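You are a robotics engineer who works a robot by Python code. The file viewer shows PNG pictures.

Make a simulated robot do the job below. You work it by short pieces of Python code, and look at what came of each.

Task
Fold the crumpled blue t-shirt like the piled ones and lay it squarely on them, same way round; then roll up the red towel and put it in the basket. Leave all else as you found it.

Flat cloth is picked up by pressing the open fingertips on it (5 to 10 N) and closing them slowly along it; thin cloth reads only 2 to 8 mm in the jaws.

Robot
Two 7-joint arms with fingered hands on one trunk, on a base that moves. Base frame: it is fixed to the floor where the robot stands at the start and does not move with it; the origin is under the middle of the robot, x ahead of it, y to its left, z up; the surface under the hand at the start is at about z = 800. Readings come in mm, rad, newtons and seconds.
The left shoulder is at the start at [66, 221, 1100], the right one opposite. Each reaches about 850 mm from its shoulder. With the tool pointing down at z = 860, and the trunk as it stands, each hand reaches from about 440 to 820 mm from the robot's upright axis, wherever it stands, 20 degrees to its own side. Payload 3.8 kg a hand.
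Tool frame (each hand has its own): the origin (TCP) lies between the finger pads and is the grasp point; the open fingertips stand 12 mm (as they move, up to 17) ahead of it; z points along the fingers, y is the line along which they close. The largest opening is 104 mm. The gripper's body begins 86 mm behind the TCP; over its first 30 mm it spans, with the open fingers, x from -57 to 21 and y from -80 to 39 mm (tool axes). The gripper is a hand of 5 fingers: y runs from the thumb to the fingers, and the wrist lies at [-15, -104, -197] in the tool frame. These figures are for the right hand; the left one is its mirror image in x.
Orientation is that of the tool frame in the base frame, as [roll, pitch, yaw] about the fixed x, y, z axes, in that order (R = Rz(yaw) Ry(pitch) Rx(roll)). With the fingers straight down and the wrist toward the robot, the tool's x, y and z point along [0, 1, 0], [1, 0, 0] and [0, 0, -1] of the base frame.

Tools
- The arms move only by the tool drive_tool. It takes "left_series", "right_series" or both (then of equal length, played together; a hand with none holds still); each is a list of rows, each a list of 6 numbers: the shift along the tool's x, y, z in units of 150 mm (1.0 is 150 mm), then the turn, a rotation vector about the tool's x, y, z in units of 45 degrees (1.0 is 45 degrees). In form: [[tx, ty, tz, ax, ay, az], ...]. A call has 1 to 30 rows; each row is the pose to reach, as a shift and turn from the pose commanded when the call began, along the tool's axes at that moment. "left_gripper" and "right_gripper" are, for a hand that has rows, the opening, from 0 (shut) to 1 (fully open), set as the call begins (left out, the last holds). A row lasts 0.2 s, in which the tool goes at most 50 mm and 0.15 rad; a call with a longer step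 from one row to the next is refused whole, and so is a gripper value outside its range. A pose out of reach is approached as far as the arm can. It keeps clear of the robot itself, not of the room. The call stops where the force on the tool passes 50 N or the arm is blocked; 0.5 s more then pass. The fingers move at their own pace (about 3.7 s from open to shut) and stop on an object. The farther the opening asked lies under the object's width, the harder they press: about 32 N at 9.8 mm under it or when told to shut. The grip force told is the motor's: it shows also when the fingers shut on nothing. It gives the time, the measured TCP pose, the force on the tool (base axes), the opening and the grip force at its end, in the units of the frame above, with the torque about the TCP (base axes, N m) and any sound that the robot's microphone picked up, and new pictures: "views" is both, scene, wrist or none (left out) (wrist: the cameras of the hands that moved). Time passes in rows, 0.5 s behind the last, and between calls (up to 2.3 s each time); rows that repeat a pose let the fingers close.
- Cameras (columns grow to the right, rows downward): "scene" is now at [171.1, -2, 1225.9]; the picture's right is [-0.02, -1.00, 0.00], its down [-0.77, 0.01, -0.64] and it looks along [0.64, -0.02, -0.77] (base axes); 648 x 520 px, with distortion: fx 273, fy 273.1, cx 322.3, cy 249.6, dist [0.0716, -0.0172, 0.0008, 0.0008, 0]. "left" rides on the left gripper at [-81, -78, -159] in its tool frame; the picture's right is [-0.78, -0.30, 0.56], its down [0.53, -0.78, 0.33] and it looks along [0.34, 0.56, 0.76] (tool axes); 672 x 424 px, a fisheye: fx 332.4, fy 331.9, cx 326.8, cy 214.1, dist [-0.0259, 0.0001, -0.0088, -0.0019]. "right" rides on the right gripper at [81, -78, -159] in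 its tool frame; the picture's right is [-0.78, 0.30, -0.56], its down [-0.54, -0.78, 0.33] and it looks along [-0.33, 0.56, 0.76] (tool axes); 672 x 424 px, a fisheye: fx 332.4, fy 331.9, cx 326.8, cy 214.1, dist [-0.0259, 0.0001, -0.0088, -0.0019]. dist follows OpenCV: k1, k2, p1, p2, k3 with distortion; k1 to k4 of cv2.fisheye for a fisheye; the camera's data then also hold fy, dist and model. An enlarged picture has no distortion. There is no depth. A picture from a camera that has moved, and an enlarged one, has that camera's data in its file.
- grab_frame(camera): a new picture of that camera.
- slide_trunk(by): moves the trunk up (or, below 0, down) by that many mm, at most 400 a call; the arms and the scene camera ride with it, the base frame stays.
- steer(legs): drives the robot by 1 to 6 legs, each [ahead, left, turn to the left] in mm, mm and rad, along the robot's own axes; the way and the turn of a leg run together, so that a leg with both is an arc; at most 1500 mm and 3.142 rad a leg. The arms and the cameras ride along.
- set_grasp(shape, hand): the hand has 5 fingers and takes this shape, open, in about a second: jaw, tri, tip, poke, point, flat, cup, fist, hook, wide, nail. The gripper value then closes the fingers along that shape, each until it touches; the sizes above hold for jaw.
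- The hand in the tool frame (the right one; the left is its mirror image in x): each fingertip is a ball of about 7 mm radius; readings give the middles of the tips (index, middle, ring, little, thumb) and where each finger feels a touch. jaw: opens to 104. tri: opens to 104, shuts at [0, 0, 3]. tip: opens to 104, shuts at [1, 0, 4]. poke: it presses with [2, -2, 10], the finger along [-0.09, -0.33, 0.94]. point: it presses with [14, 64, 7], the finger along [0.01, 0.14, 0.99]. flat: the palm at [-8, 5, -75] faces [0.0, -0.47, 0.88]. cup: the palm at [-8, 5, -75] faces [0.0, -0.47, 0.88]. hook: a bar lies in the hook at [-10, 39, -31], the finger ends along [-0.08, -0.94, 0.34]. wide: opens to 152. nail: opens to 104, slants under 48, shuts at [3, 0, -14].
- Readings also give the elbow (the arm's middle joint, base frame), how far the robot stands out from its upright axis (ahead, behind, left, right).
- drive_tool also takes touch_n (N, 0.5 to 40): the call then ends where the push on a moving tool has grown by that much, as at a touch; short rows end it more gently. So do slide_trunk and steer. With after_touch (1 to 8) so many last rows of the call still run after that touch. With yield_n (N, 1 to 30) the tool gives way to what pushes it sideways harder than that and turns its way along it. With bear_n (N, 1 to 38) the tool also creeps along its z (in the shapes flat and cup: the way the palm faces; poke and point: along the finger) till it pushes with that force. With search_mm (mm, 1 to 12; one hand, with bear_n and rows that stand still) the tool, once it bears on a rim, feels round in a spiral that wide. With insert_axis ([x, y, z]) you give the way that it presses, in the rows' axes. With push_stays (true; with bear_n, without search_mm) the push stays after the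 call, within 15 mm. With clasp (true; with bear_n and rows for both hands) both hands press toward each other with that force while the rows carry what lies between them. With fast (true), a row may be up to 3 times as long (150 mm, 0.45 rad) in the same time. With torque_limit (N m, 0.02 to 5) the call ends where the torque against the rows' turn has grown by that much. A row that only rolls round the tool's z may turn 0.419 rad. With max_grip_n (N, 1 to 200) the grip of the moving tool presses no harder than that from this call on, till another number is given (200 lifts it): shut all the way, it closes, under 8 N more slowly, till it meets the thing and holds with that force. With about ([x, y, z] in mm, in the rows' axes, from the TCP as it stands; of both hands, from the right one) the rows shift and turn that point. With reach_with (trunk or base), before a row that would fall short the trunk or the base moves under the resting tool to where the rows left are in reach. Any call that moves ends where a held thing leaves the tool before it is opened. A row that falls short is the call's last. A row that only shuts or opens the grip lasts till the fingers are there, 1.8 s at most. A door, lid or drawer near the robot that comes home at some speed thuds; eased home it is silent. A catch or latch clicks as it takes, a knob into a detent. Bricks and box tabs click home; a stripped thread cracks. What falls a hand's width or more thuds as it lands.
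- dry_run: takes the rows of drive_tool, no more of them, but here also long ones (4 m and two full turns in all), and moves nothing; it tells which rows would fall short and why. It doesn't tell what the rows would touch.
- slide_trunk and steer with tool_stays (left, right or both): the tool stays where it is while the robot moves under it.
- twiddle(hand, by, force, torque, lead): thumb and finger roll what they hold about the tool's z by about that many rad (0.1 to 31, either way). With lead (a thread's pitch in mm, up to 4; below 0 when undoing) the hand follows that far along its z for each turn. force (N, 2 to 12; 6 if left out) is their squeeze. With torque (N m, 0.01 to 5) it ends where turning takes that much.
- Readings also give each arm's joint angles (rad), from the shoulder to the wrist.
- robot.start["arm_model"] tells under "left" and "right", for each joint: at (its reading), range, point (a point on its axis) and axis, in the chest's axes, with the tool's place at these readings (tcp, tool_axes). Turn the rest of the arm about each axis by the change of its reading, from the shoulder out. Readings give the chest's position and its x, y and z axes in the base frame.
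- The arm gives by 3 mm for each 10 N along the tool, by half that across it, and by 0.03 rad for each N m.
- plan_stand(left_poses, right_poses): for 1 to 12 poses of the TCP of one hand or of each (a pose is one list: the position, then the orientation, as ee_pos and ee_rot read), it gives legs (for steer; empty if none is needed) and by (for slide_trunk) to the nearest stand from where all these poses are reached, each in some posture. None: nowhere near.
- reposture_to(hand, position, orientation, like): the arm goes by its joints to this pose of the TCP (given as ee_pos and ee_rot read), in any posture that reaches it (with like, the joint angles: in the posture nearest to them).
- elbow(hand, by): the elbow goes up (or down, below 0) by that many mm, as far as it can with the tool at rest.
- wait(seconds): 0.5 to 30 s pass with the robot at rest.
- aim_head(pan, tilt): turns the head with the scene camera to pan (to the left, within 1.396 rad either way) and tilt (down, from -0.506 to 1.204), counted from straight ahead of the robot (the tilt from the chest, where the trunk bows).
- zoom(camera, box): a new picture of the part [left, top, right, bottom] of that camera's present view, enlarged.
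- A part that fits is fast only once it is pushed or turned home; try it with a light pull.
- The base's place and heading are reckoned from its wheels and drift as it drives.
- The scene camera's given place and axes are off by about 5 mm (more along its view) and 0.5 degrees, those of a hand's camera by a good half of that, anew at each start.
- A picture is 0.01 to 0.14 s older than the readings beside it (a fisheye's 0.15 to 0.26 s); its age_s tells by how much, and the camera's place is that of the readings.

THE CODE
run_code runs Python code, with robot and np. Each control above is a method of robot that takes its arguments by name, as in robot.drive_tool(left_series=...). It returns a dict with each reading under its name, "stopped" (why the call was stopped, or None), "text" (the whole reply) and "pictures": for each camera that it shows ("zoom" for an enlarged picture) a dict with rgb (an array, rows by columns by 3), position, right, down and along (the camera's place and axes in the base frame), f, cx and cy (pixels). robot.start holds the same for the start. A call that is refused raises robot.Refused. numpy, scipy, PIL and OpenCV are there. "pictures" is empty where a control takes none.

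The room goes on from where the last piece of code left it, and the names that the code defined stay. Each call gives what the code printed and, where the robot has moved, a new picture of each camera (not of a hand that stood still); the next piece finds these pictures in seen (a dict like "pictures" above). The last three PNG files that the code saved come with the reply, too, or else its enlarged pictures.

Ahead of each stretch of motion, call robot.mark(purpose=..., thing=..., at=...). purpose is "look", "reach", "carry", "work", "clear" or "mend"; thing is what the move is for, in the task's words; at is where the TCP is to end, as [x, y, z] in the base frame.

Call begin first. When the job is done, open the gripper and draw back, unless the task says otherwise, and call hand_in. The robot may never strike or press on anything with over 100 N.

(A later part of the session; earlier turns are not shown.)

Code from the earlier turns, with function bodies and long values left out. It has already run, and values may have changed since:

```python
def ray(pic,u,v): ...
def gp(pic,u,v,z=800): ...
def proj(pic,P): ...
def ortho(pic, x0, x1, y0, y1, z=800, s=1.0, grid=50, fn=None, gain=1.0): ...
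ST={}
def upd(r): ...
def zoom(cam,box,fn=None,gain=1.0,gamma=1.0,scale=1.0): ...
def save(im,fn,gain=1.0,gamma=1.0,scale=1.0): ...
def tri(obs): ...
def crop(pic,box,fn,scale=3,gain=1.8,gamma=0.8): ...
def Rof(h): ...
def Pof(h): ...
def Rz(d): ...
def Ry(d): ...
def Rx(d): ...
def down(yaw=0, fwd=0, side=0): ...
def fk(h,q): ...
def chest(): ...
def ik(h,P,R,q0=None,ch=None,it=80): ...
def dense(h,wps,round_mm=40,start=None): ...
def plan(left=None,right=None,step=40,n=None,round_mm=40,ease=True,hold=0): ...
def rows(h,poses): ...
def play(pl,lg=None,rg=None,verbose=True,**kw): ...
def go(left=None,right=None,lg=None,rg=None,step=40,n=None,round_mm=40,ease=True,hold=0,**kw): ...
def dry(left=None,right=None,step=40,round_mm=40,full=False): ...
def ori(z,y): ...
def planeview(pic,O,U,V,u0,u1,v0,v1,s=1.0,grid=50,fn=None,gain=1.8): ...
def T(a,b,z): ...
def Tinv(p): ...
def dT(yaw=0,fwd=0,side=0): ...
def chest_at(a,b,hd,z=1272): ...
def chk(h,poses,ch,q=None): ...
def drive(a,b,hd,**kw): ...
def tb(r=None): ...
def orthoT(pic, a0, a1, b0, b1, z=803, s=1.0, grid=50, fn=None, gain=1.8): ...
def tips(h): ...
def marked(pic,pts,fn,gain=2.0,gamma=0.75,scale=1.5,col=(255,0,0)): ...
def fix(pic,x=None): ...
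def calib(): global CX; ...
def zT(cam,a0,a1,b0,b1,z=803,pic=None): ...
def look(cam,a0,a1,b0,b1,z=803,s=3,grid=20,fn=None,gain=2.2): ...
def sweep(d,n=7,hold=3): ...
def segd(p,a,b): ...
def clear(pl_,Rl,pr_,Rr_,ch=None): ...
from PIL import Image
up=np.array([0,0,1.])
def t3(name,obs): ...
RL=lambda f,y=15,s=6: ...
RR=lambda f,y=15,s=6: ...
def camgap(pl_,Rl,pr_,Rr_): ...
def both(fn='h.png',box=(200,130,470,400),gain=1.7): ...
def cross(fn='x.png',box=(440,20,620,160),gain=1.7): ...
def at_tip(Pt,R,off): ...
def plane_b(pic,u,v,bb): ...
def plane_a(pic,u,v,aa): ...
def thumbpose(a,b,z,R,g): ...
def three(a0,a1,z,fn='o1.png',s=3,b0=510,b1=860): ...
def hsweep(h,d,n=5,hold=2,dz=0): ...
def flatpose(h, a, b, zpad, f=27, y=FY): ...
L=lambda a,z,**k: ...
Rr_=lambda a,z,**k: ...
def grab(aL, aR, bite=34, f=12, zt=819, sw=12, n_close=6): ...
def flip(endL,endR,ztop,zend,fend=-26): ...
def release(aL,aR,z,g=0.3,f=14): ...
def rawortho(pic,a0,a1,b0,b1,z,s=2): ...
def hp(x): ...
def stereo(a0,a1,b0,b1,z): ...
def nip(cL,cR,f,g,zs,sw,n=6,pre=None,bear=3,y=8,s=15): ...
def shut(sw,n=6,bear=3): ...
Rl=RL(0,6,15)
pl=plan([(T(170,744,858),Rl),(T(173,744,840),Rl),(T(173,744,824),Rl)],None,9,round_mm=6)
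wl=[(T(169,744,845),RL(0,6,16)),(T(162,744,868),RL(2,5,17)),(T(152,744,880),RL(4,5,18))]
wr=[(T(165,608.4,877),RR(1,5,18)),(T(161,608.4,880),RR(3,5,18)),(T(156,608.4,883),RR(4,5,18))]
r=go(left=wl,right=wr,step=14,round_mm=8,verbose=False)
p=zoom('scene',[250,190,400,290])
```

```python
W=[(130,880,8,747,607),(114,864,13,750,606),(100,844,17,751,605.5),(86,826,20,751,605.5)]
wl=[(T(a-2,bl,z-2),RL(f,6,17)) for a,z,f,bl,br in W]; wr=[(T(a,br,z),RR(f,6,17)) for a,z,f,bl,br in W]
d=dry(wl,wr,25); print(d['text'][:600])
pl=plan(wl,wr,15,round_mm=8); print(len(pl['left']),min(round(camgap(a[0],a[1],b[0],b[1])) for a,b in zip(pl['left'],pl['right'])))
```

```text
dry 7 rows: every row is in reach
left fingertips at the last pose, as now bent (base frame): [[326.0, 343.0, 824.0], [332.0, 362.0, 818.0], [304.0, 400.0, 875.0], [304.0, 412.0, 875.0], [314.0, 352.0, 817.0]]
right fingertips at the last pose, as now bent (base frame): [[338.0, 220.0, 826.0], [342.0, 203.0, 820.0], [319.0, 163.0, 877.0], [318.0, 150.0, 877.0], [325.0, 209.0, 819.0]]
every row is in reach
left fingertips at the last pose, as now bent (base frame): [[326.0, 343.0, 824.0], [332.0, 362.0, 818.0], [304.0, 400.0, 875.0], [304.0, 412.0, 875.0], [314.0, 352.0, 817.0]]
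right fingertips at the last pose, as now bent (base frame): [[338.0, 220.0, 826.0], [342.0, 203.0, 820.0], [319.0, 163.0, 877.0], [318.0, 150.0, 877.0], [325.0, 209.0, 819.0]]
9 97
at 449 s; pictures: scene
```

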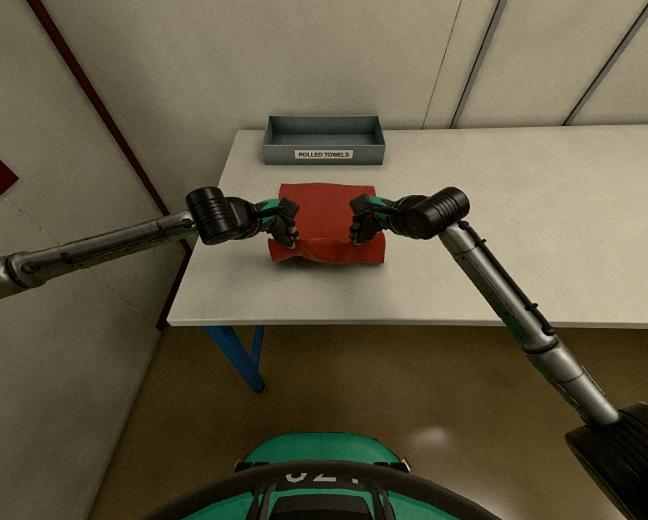

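```python
robot.mark(purpose='mend',thing='red towel',at=T(86,605.5,826).tolist())
r=play(pl,verbose=False); tb(r)
both('h0.png',(200,130,470,400))
three(30,230,810,fn='o2.png')
```

```text
t 451.3 stop None | base T [-347.  683.] 0.3 chest z 1213.4
  left T [ 83.9 750.8 824.6] z [ 0.29 -0.33 -0.9 ] y [ 0.94 -0.1   0.34] F [0.2, 0.1, 0.9] w 0.0 gf 15.8 elb [-214. 1120. 1051.] q [ 0.63  0.96 -1.31  2.11 -0.24 -0.79  1.65]
  right T [ 85.7 605.6 826.2] z [ 0.3   0.32 -0.9 ] y [0.93 0.1  0.35] F [-0.2, -0.1, 0.3] w 0.0 gf 31.6 elb [-338.  329.  947.] q [-0.1   0.49 -0.47  2.12 -0.   -0.72  0.72]
at 451 s; pictures: scene, right, left, h0.png, o2.png
```

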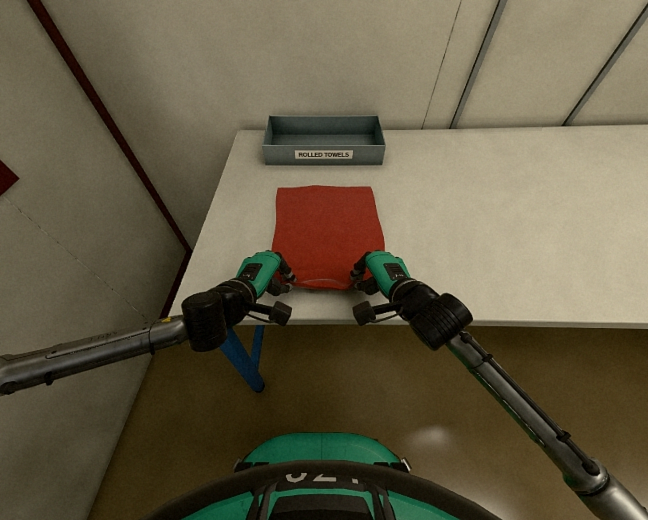

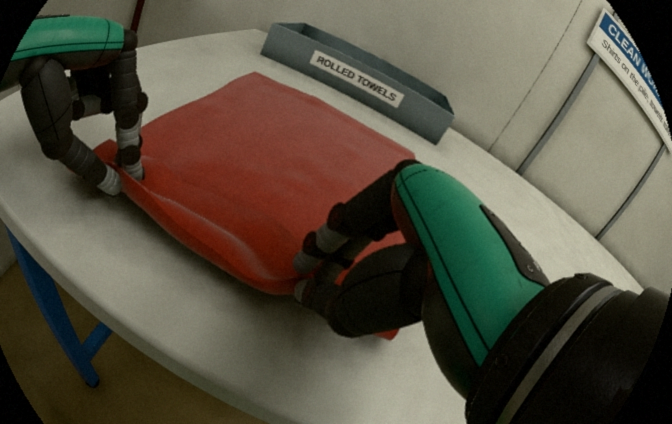

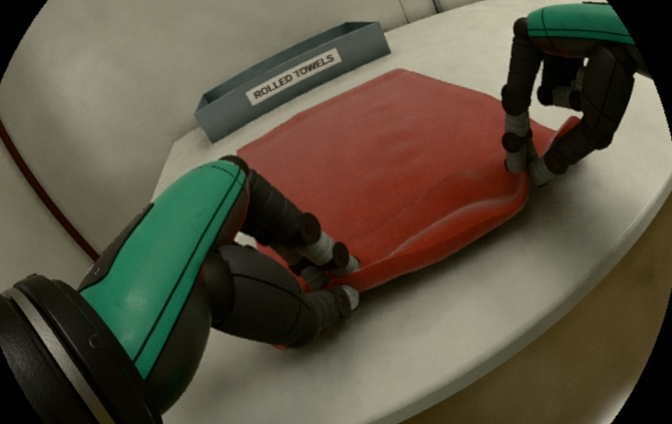

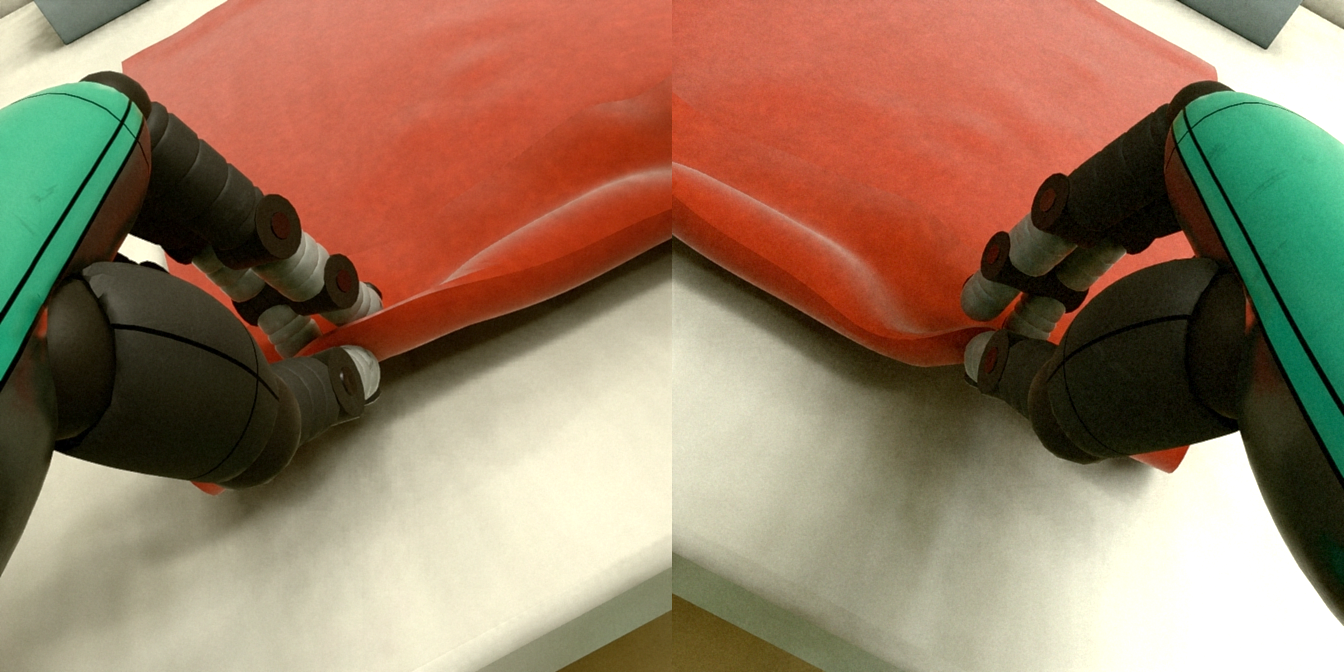

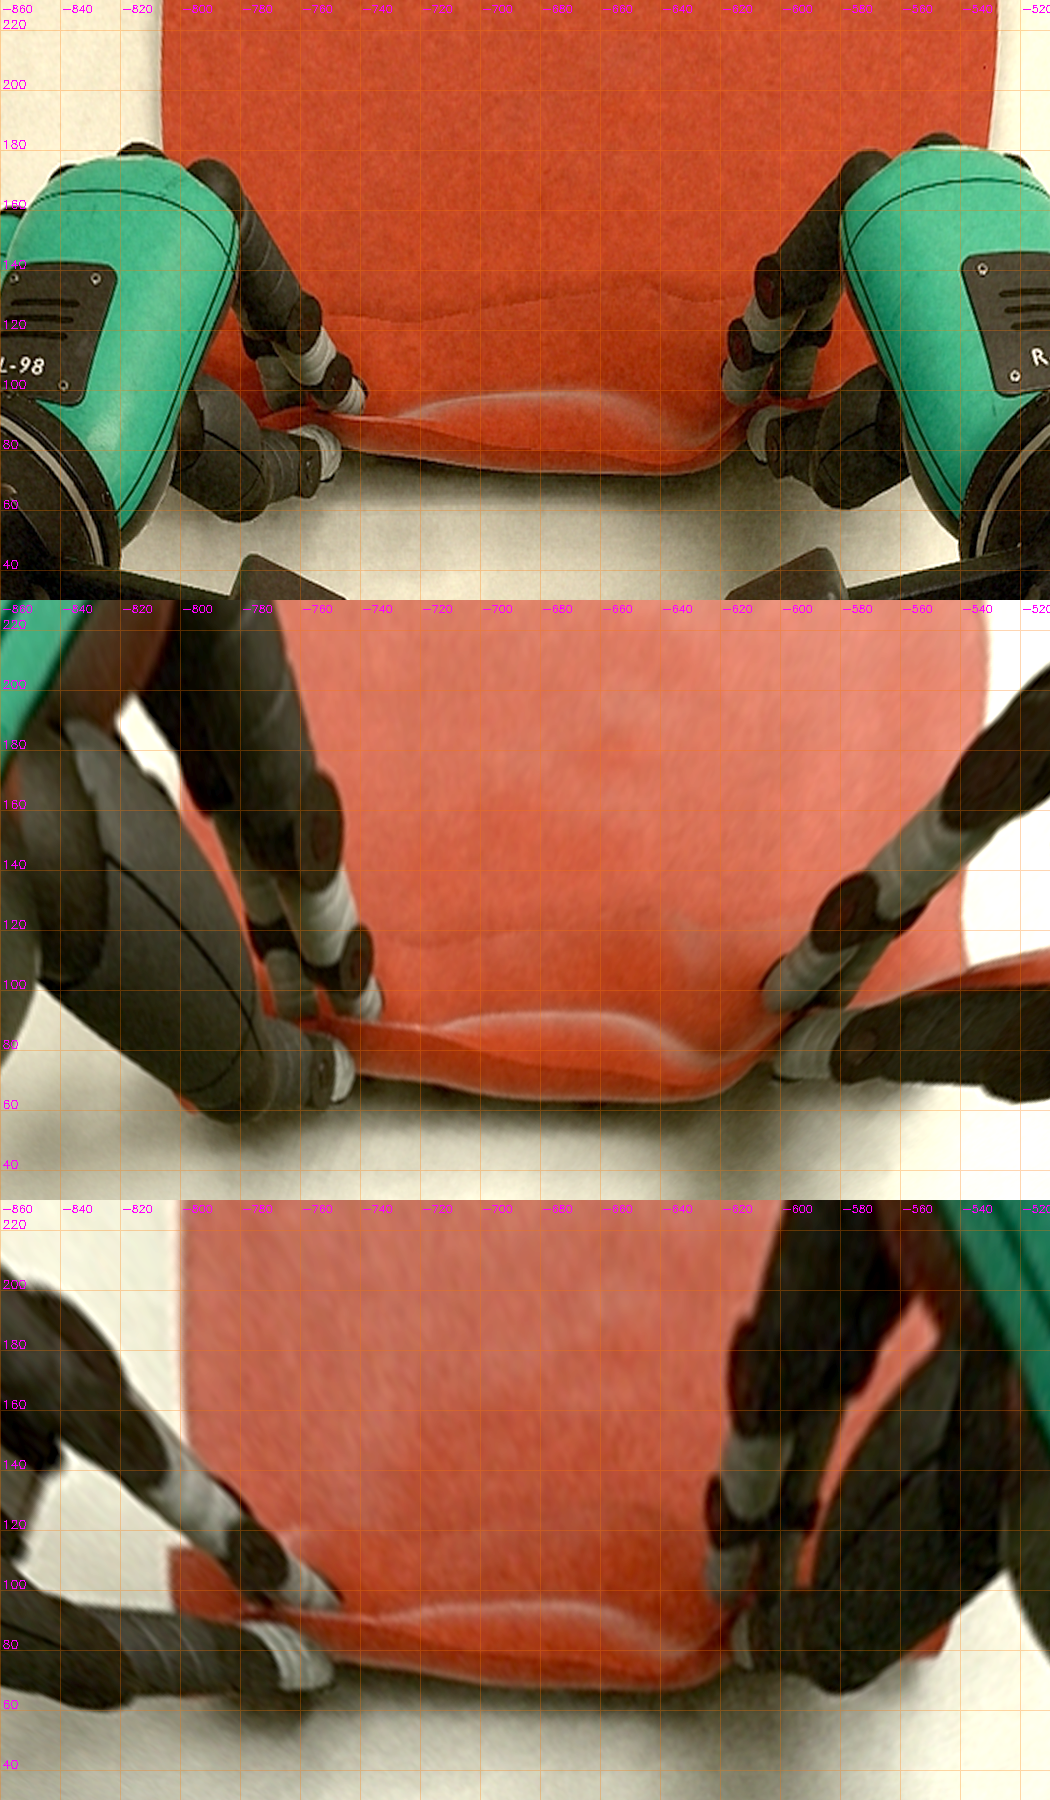

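```python
robot.mark(purpose='reach',thing='red towel',at=T(96,606,842).tolist())
fw=T(1,0,0)-T(0,0,0)
pl_,pr_=Pof('left'),Pof('right')
pl=plan([(pl_+up*14+fw*1,RL(12,6,16)),(T(90,750,843),RL(4,6,15))],[(pr_+up*13+fw*1,RR(12,6,16)),(T(97,606,843),RR(4,6,15))],7,round_mm=5)
for h,p in(('left',pl_),('right',pr_)): pl[h]=[(p+up*k*0.5,Rof(h)) for k in(1,2,3)]+pl[h][1:]
print(len(pl['left']),min(round(camgap(a[0],a[1],b[0],b[1])) for a,b in zip(pl['left'],pl['right'])))
r=play(pl,lg=0.18,rg=0.18,verbose=False); tb(r)
for h in('left','right'): print(h,[Tinv(t).round(1) for t in tips(h)[[0,1,4]]])
both('h0.png',(200,130,470,400))
three(30,190,810,fn='o2.png')
```

```text
18 89
t 456.0 stop None | base T [-347.  683.] 0.3 chest z 1213.4
  left T [ 90.2 750.1 842.7] z [ 0.05 -0.27 -0.96] y [ 0.99 -0.11  0.08] F [0.1, 0.2, -0.3] w 20.1 gf 0.1 elb [-176. 1115. 1073.] q [ 0.85  0.92 -1.32  2.1   0.36 -0.94  1.35]
  right T [ 97.5 605.9 842.5] z [ 0.04  0.27 -0.96] y [0.99 0.1  0.07] F [-0.5, -0.4, -0.3] w 20.5 gf 0.0 elb [-271.  338.  946.] q [ 0.15  0.46 -0.5   2.08  0.27 -1.15  0.66]
left [array([105.6, 738.9, 842.3]), array([107.8, 756.2, 838. ]), array([ 72.2, 751.6, 838.6])]
right [array([113.5, 617.5, 841.9]), array([114.6, 599.2, 838.3]), array([ 80.3, 605. , 838. ])]
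at 456 s; pictures: scene, right, left, h0.png, o2.png
```

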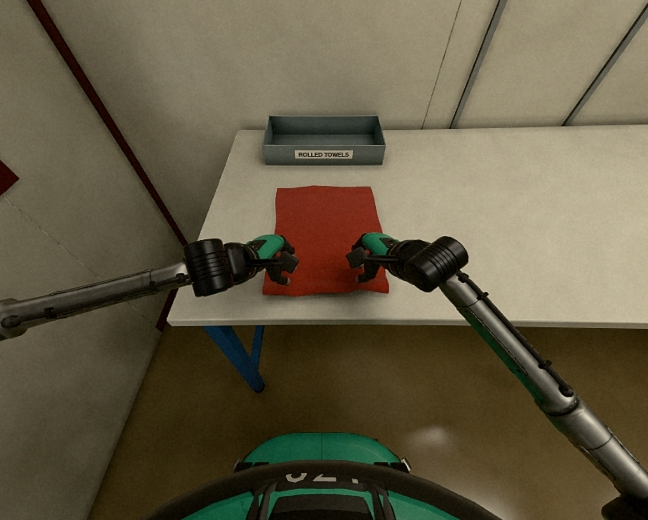

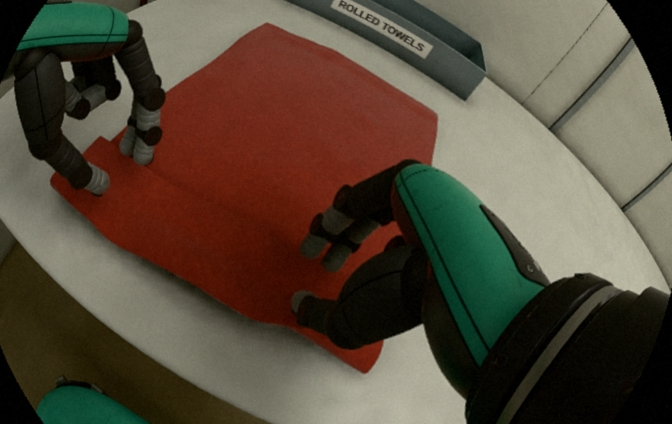

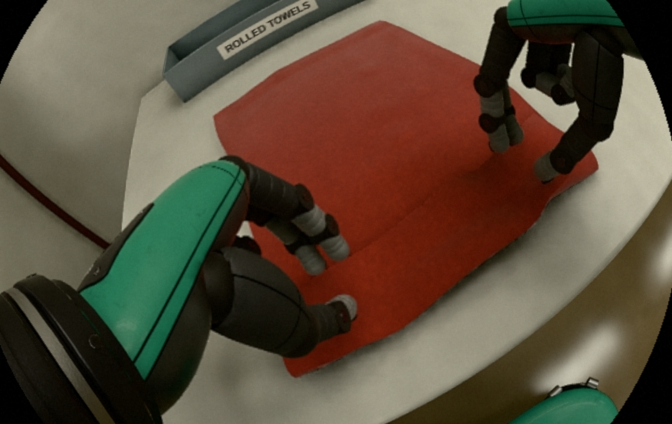

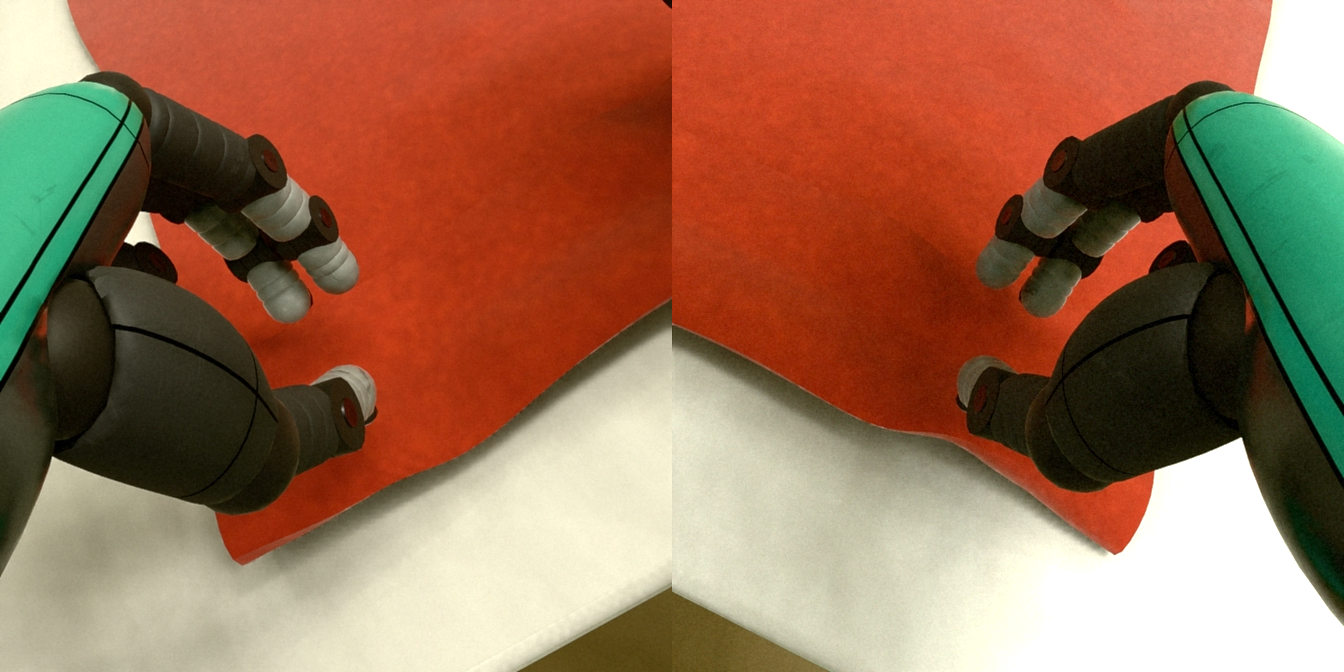

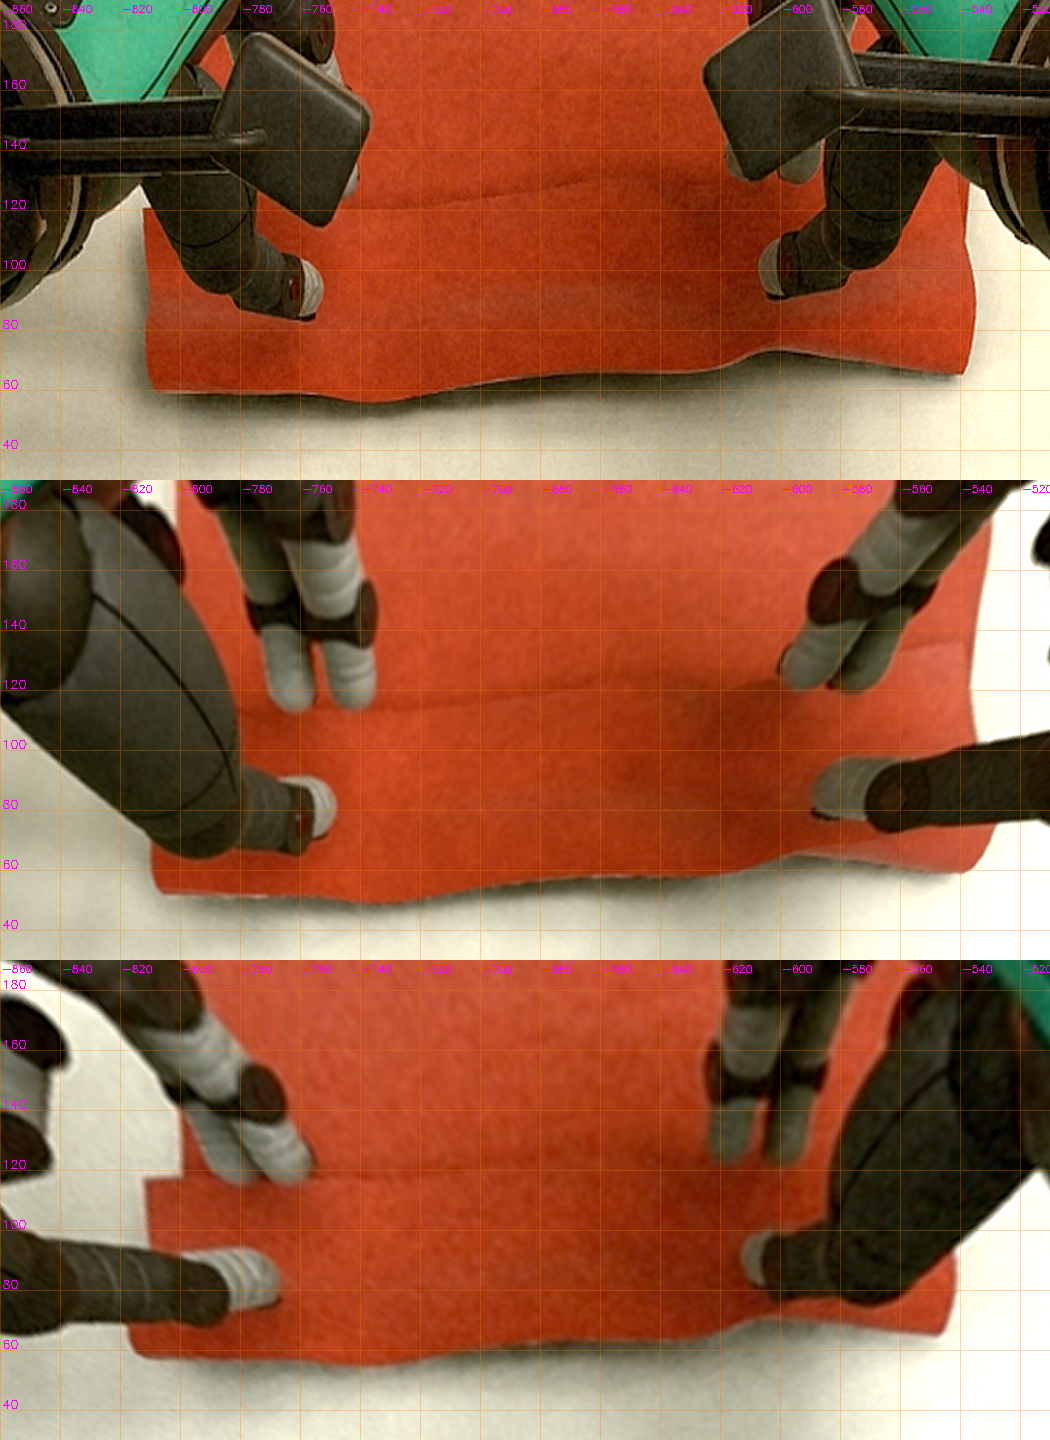

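```python
BL,BR=749,606
robot.mark(purpose='reach',thing='red towel',at=T(94,BR,821).tolist())
Rl,Rr=RL(-1,6,15),RR(-1,6,15)
pl=plan([(T(80,BL,834),Rl),(T(79,BL,822.5),Rl)],[(T(94,BR,834),Rr),(T(94,BR,822.5),Rr)],n=5,round_mm=4)
print(min(round(camgap(a[0],a[1],b[0],b[1])) for a,b in zip(pl['left'],pl['right'])))
r=play(pl,lg=0.26,rg=0.245,verbose=False,max_grip_n=16); tb(r)
for h in('left','right'): print(h,[Tinv(t).round(1) for t in tips(h)[[0,1,4]]])
both('h0.png',(230,170,450,390))
three(30,150,812,fn='o2.png')
```

```text
86
t 457.5 stop None | base T [-347.  683.] 0.3 chest z 1213.4
  left T [ 79.  749.1 821.9] z [-0.05 -0.25 -0.97] y [ 0.99 -0.1  -0.02] F [0.3, 0.3, -0.1] w 27.4 gf 0.0 elb [-171. 1108. 1068.] q [ 0.85  0.89 -1.33  2.06  0.45 -0.97  1.31]
  right T [ 94.  605.5 822.2] z [-0.05  0.25 -0.97] y [ 0.99  0.1  -0.02] F [-0.3, -0.2, 0.1] w 25.5 gf 0.1 elb [-262.  344.  945.] q [ 0.18  0.44 -0.51  2.01  0.31 -1.2   0.65]
left [array([ 97.8, 737.1, 820. ]), array([ 99.2, 755.1, 815.1]), array([ 57.9, 751.3, 818.9])]
right [array([113. , 617.5, 820.3]), array([114.2, 599.2, 816.9]), array([ 73.1, 604.4, 819.9])]
at 457 s; pictures: scene, right, left, h0.png, o2.png
```

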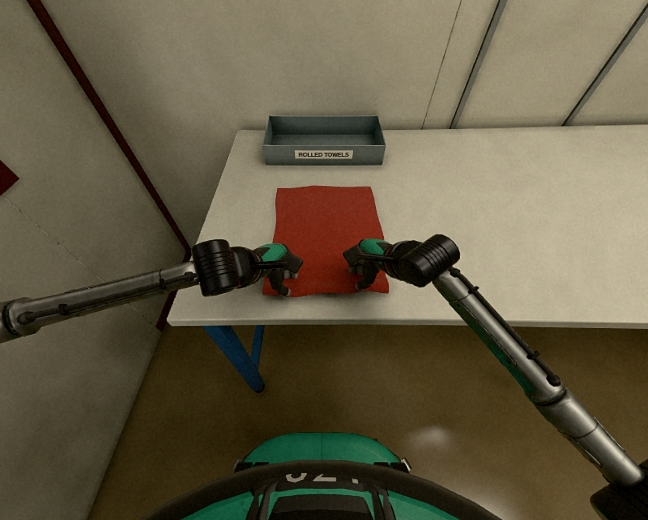

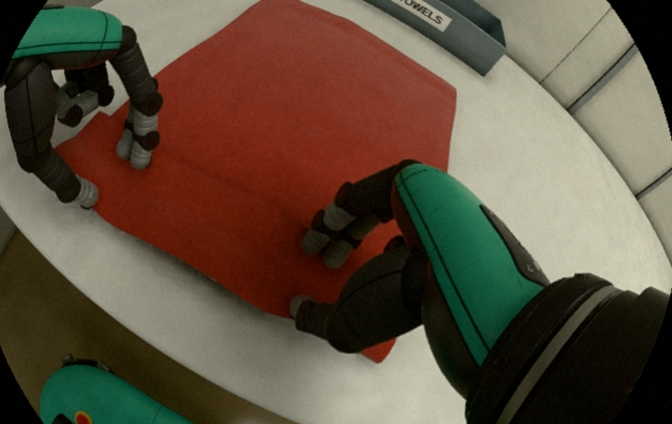

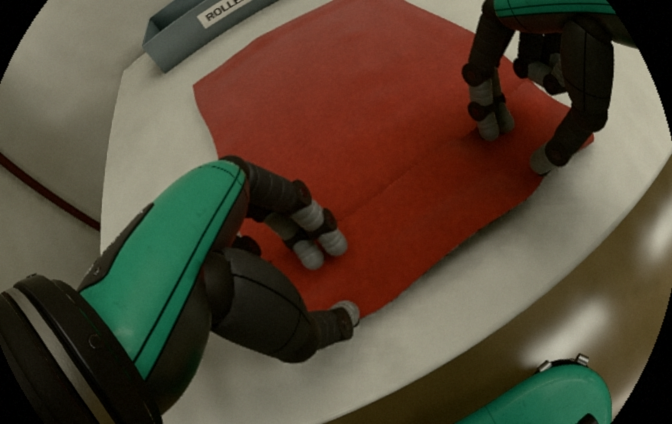

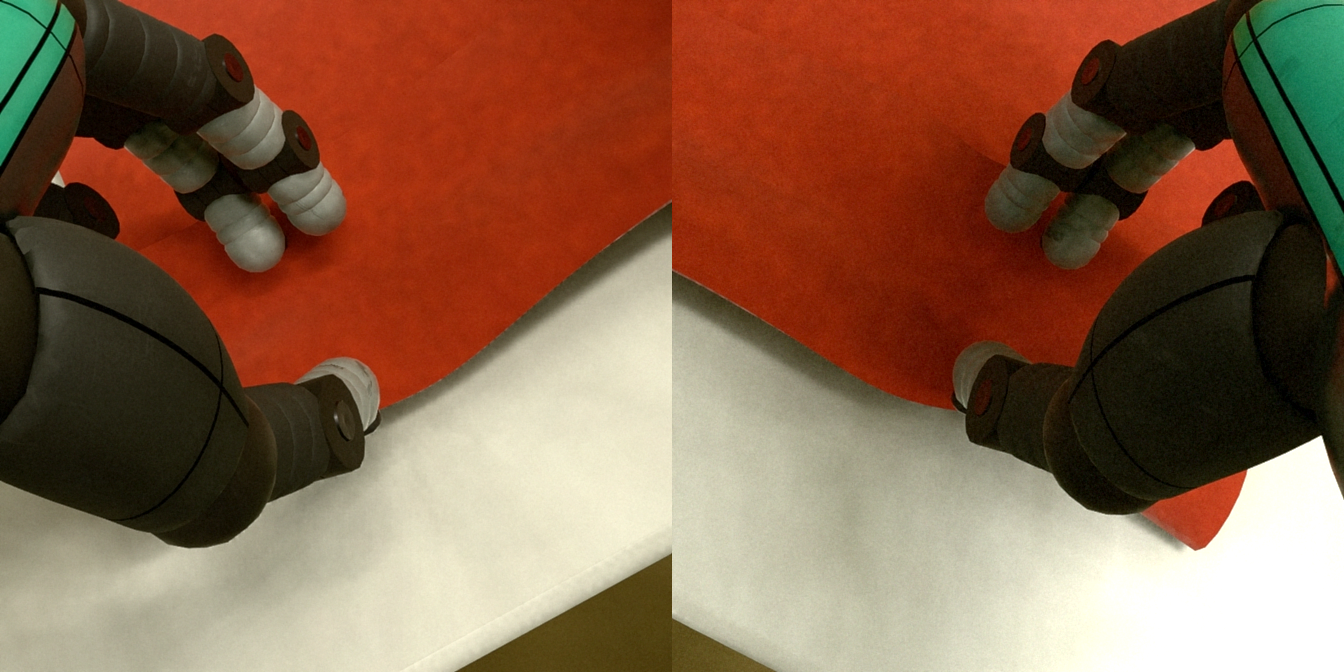

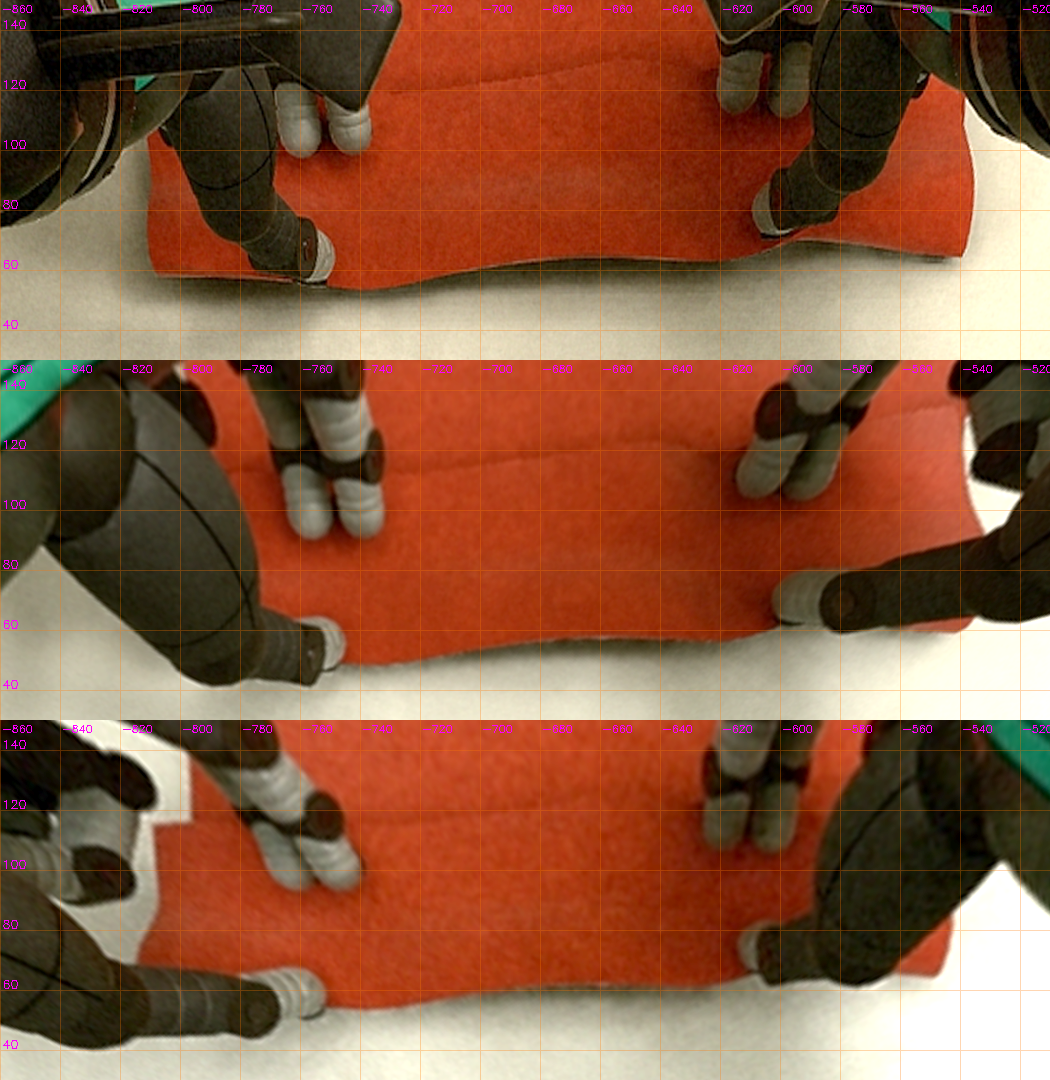

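```python
r=go(left=[(T(79,BL,819.4),Rl)],right=[(T(94,BR,818.4),Rr)],n=2,verbose=False); tb(r)
for h in('left','right'): print(h,[Tinv(t).round(1) for t in tips(h)[[0,1,4]]])
r=robot.drive_tool(left_series=hsweep('left',13,5,3),right_series=hsweep('right',12.5,5,3),left_gripper=0,right_gripper=0,max_grip_n=16); upd(r); tb(r)
for h in('left','right'): print(h,[Tinv(t).round(1) for t in tips(h)[[0,1,4]]],ST[h+'_fingertips'])
both('h0.png',(230,170,450,390)); cross('x.png',(500,100,654,240))
three(30,150,812,fn='o2.png')
```

```text
t 458.3 stop None | base T [-347.  683.] 0.3 chest z 1213.4
  left T [ 79.3 748.8 819.8] z [-0.04 -0.25 -0.97] y [ 0.99 -0.1  -0.02] F [0.0, 0.0, 0.7] w 27.4 gf 0.0 elb [-172. 1107. 1067.] q [ 0.85  0.89 -1.34  2.05  0.43 -0.96  1.32]
  right T [ 93.5 606.3 819.4] z [-0.04  0.25 -0.97] y [ 0.99  0.1  -0.02] F [-0.5, -0.4, 1.8] w 25.8 gf 0.1 elb [-263.  345.  944.] q [ 0.18  0.44 -0.51  2.01  0.31 -1.19  0.65]
left [array([ 98.1, 736.8, 818.1]), array([100.2, 754.4, 814. ]), array([ 58.2, 750.9, 816.6])]
right [array([112.4, 618.2, 817.5]), array([113.4, 601.5, 813.3]), array([ 72.5, 605.1, 817.1])]
t 460.5 stop None | base T [-347.  683.] 0.3 chest z 1213.4
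  left T [ 91.3 747.8 820.3] z [-0.04 -0.25 -0.97] y [ 0.99 -0.1  -0.02] F [0.5, 0.0, 0.9] w 0.0 gf 16.0 elb [-167. 1103. 1066.] q [ 0.86  0.87 -1.33  2.01  0.46 -0.96  1.3 ]
  right T [106.1 606.9 818.9] z [-0.05  0.25 -0.97] y [ 0.99  0.1  -0.02] F [0.5, -0.5, 1.7] w 0.0 gf 16.1 elb [-254.  350.  945.] q [ 0.22  0.42 -0.52  1.96  0.32 -1.19  0.63]
left [array([ 91. , 738.1, 818.9]), array([ 91.7, 756.6, 813.5]), array([ 87.3, 747.1, 817.3])] [[-9.0, 0.7, 3.8], [10.2, -0.4, 4.3], [25.4, -7.2, -56.7], [36.3, -7.8, -63.9], [-0.3, -3.9, 3.2]]
right [array([107.2, 615.5, 817.1]), array([107.1, 600.3, 813.7]), array([102. , 608.5, 815.5])] [[7.7, 2.0, 3.8], [-7.7, 0.4, 3.3], [-24.5, -7.4, -58.5], [-36.1, -8.1, -64.0], [1.1, -3.9, 3.9]]
at 467 s; pictures: scene, right, left, h0.png, x.png, o2.png
```

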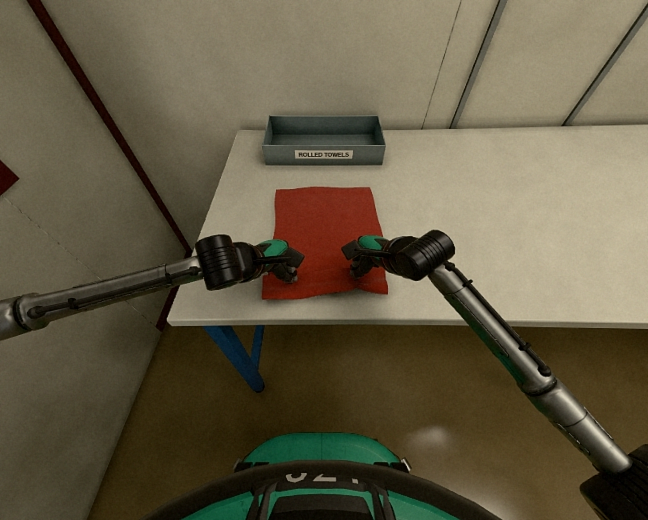

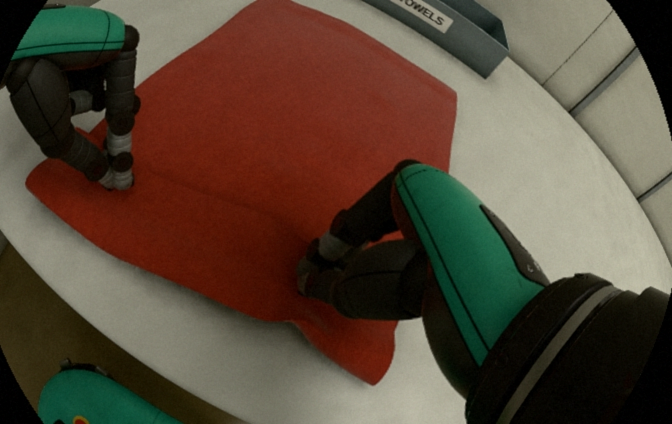

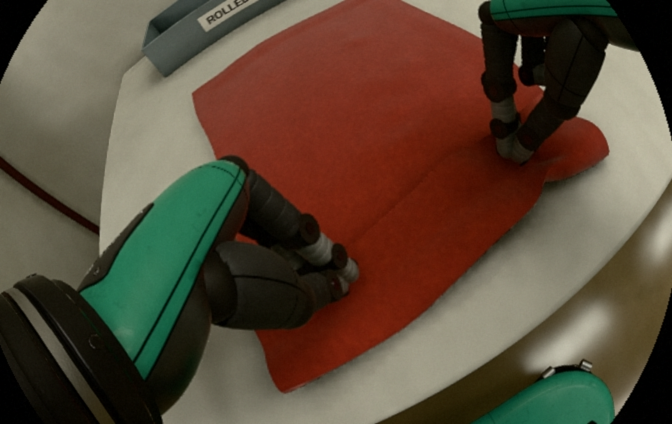

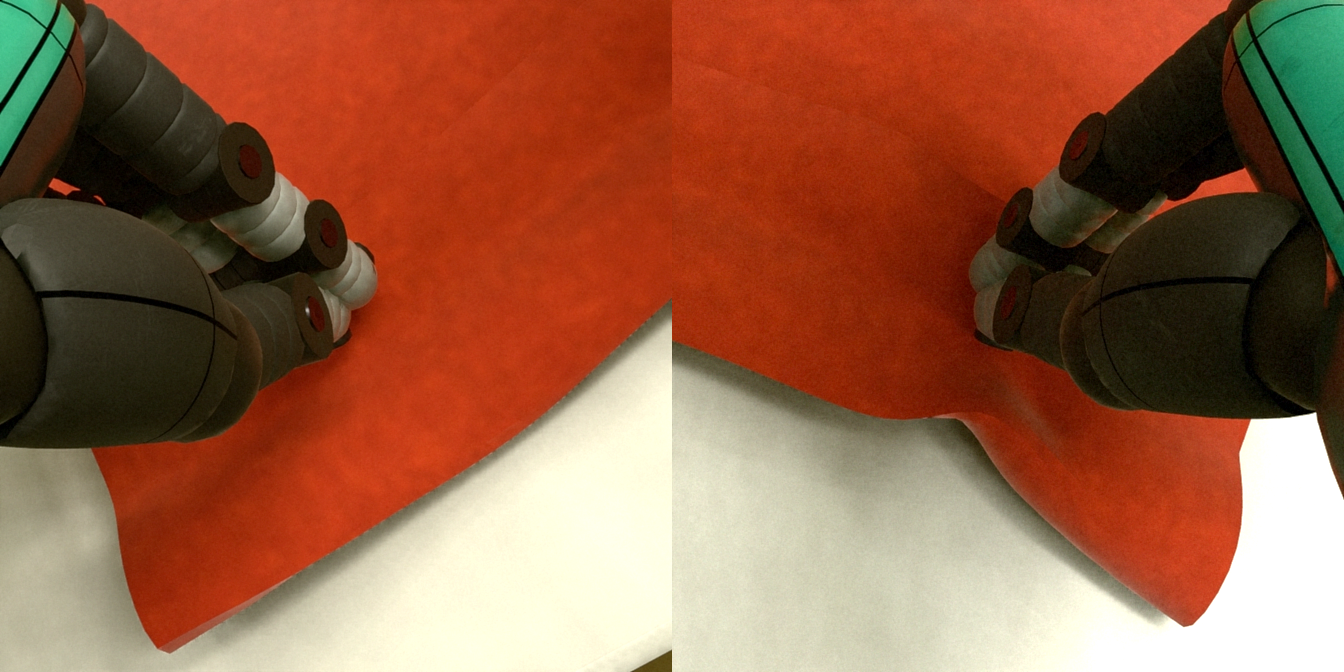

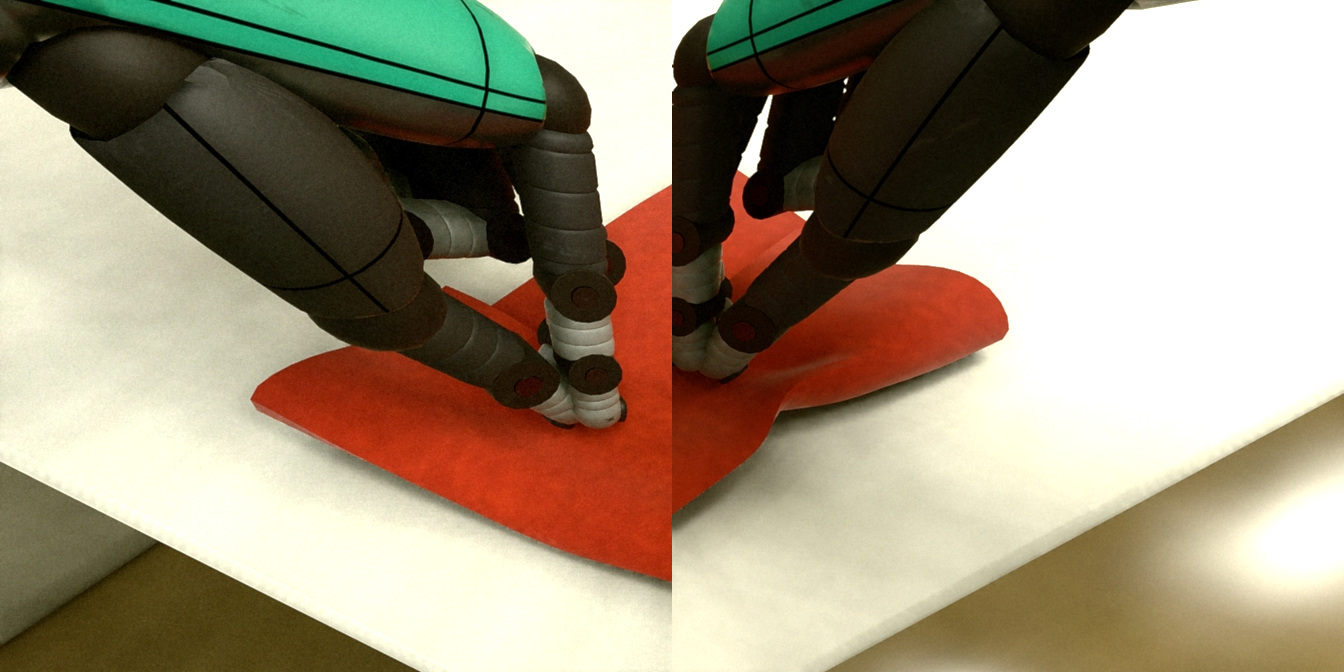

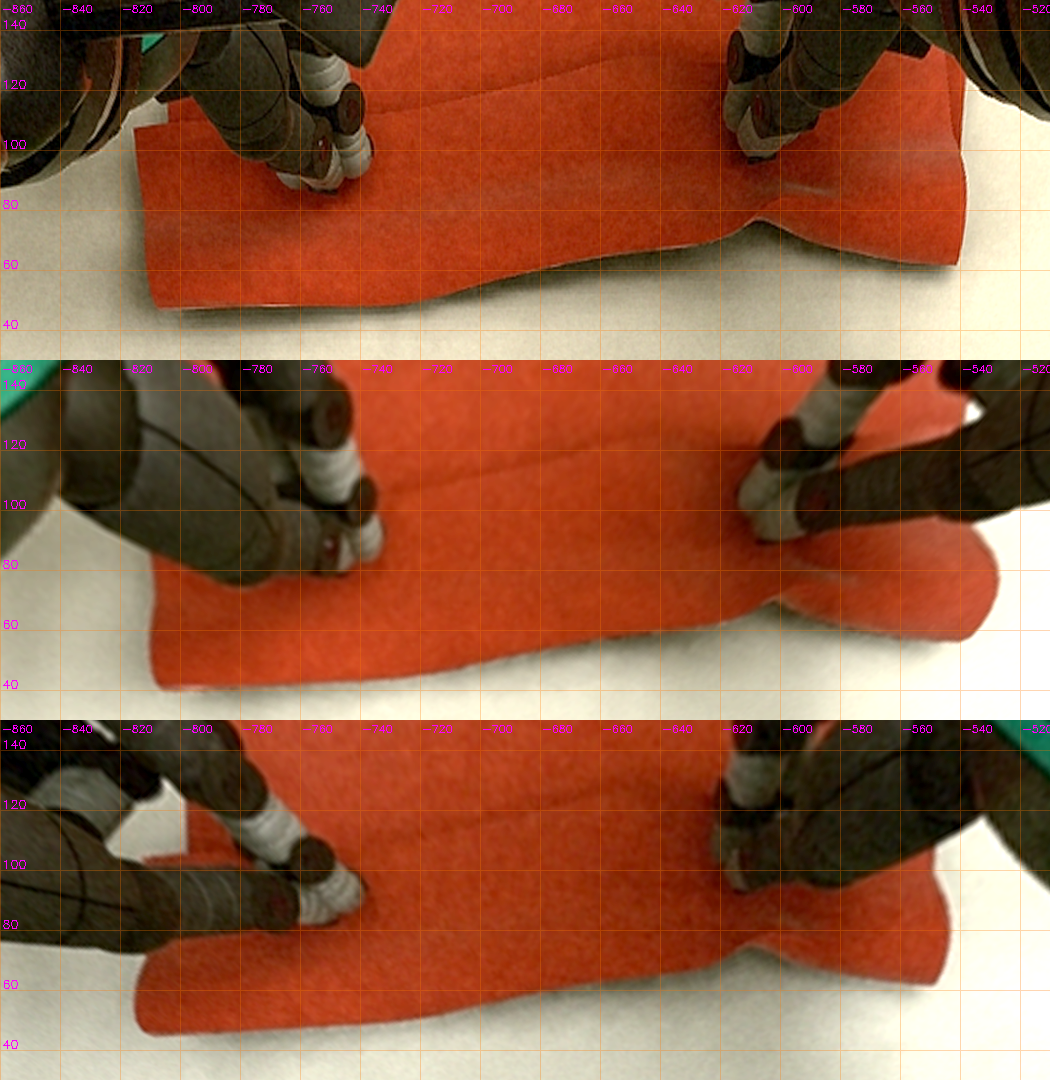

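```python
def tipose(h,af,b,zf,g,f,y=6,s=15):
    R=(RL if h=='left' else RR)(f,y,s); sx=8.5 if h=='left' else -8.5
    off=np.array([sx,g/2+7.3,4.2]); P=T(af,b,zf)-R@off
    q=Tinv(P); return (T(q[0],b,q[2]),R)
robot.mark(purpose='mend',thing='red towel',at=T(84,BR,835).tolist())
BL,BR=748,605
pl_,pr_=Pof('left'),Pof('right')
wl=[(pl_+up*11,RL(1,6,15)),tipose('left',91,BL,830,43,7)]; wr=[(pr_+up*12,RR(1,6,15)),tipose('right',113,BR,830,43,7)]
print(dry(wl,wr,20)['text'][:60])
pl=plan(wl,wr,n=2,round_mm=3); pl={h:[(Pof(h)+up*5,Rof(h)),(Pof(h)+up*9,Rof(h))] for h in('left','right')}
r=play(pl,verbose=False)
pl=plan(wl,wr,n=7,round_mm=4); print(min(round(camgap(a[0],a[1],b[0],b[1])) for a,b in zip(pl['left'],pl['right'])))
r=play(pl,lg=0.41,rg=0.41,verbose=False); tb(r)
for h in('left','right'): print(h,[Tinv(t).round(1) for t in tips(h)[[0,1,4]]],ST[h+'_fingertips'])
three(20,150,808,fn='o2.png')
```

```text
dry 5 rows: every row is in reach
left fingertips at the last pose, as now bent (base frame): [[303.0, 341.0, 831.0], [302.0, 359.0, 826.0], [294.0, 392.0, 889.0], [293.0, 405.0, 890.0], [300.0, 350.0, 829.0]]
right fingertips at the last pose, as now bent (base frame): [[334.0, 217.0, 830.0], [334.0, 203.0, 826.0], [327.0, 167.0, 888.0], [328.0, 154.0, 890.0], [328.0, 210.0, 828.0]]
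every row is in reach
left fingertips at the last pose, as n
83
t 471.3 stop None | base T [-347.  683.] 0.3 chest z 1213.7
  left T [ 61.3 748.7 832.6] z [ 0.09 -0.27 -0.96] y [ 0.99 -0.1   0.12] F [0.5, 0.3, 0.0] w 42.6 gf 0.1 elb [-193. 1120. 1067.] q [ 0.77  0.96 -1.34  2.18  0.18 -0.96  1.45]
  right T [ 82.9 605.9 833.2] z [ 0.09  0.28 -0.96] y [0.99 0.1  0.13] F [-0.1, -0.3, -0.4] w 42.2 gf 0.1 elb [-295.  330.  947.] q [ 0.06  0.49 -0.5   2.12  0.2  -1.05  0.7 ]
left [array([ 89.3, 737.5, 834.2]), array([ 90.6, 752.5, 830.3]), array([ 31.2, 750.6, 826.3])] [[-7.4, 29.0, 4.0], [8.1, 28.2, 3.8], [24.7, -7.5, -56.6], [35.9, -7.8, -61.8], [-0.5, -30.7, 2.8]]
right [array([109.8, 618.8, 834.7]), array([112.5, 602.1, 830.2]), array([ 53.9, 604.8, 826.7])] [[9.2, 28.0, 4.7], [-8.3, 28.4, 4.6], [-25.2, -6.9, -55.4], [-35.8, -8.7, -62.3], [1.2, -29.6, 3.2]]
at 471 s; pictures: scene, right, left, o2.png
```

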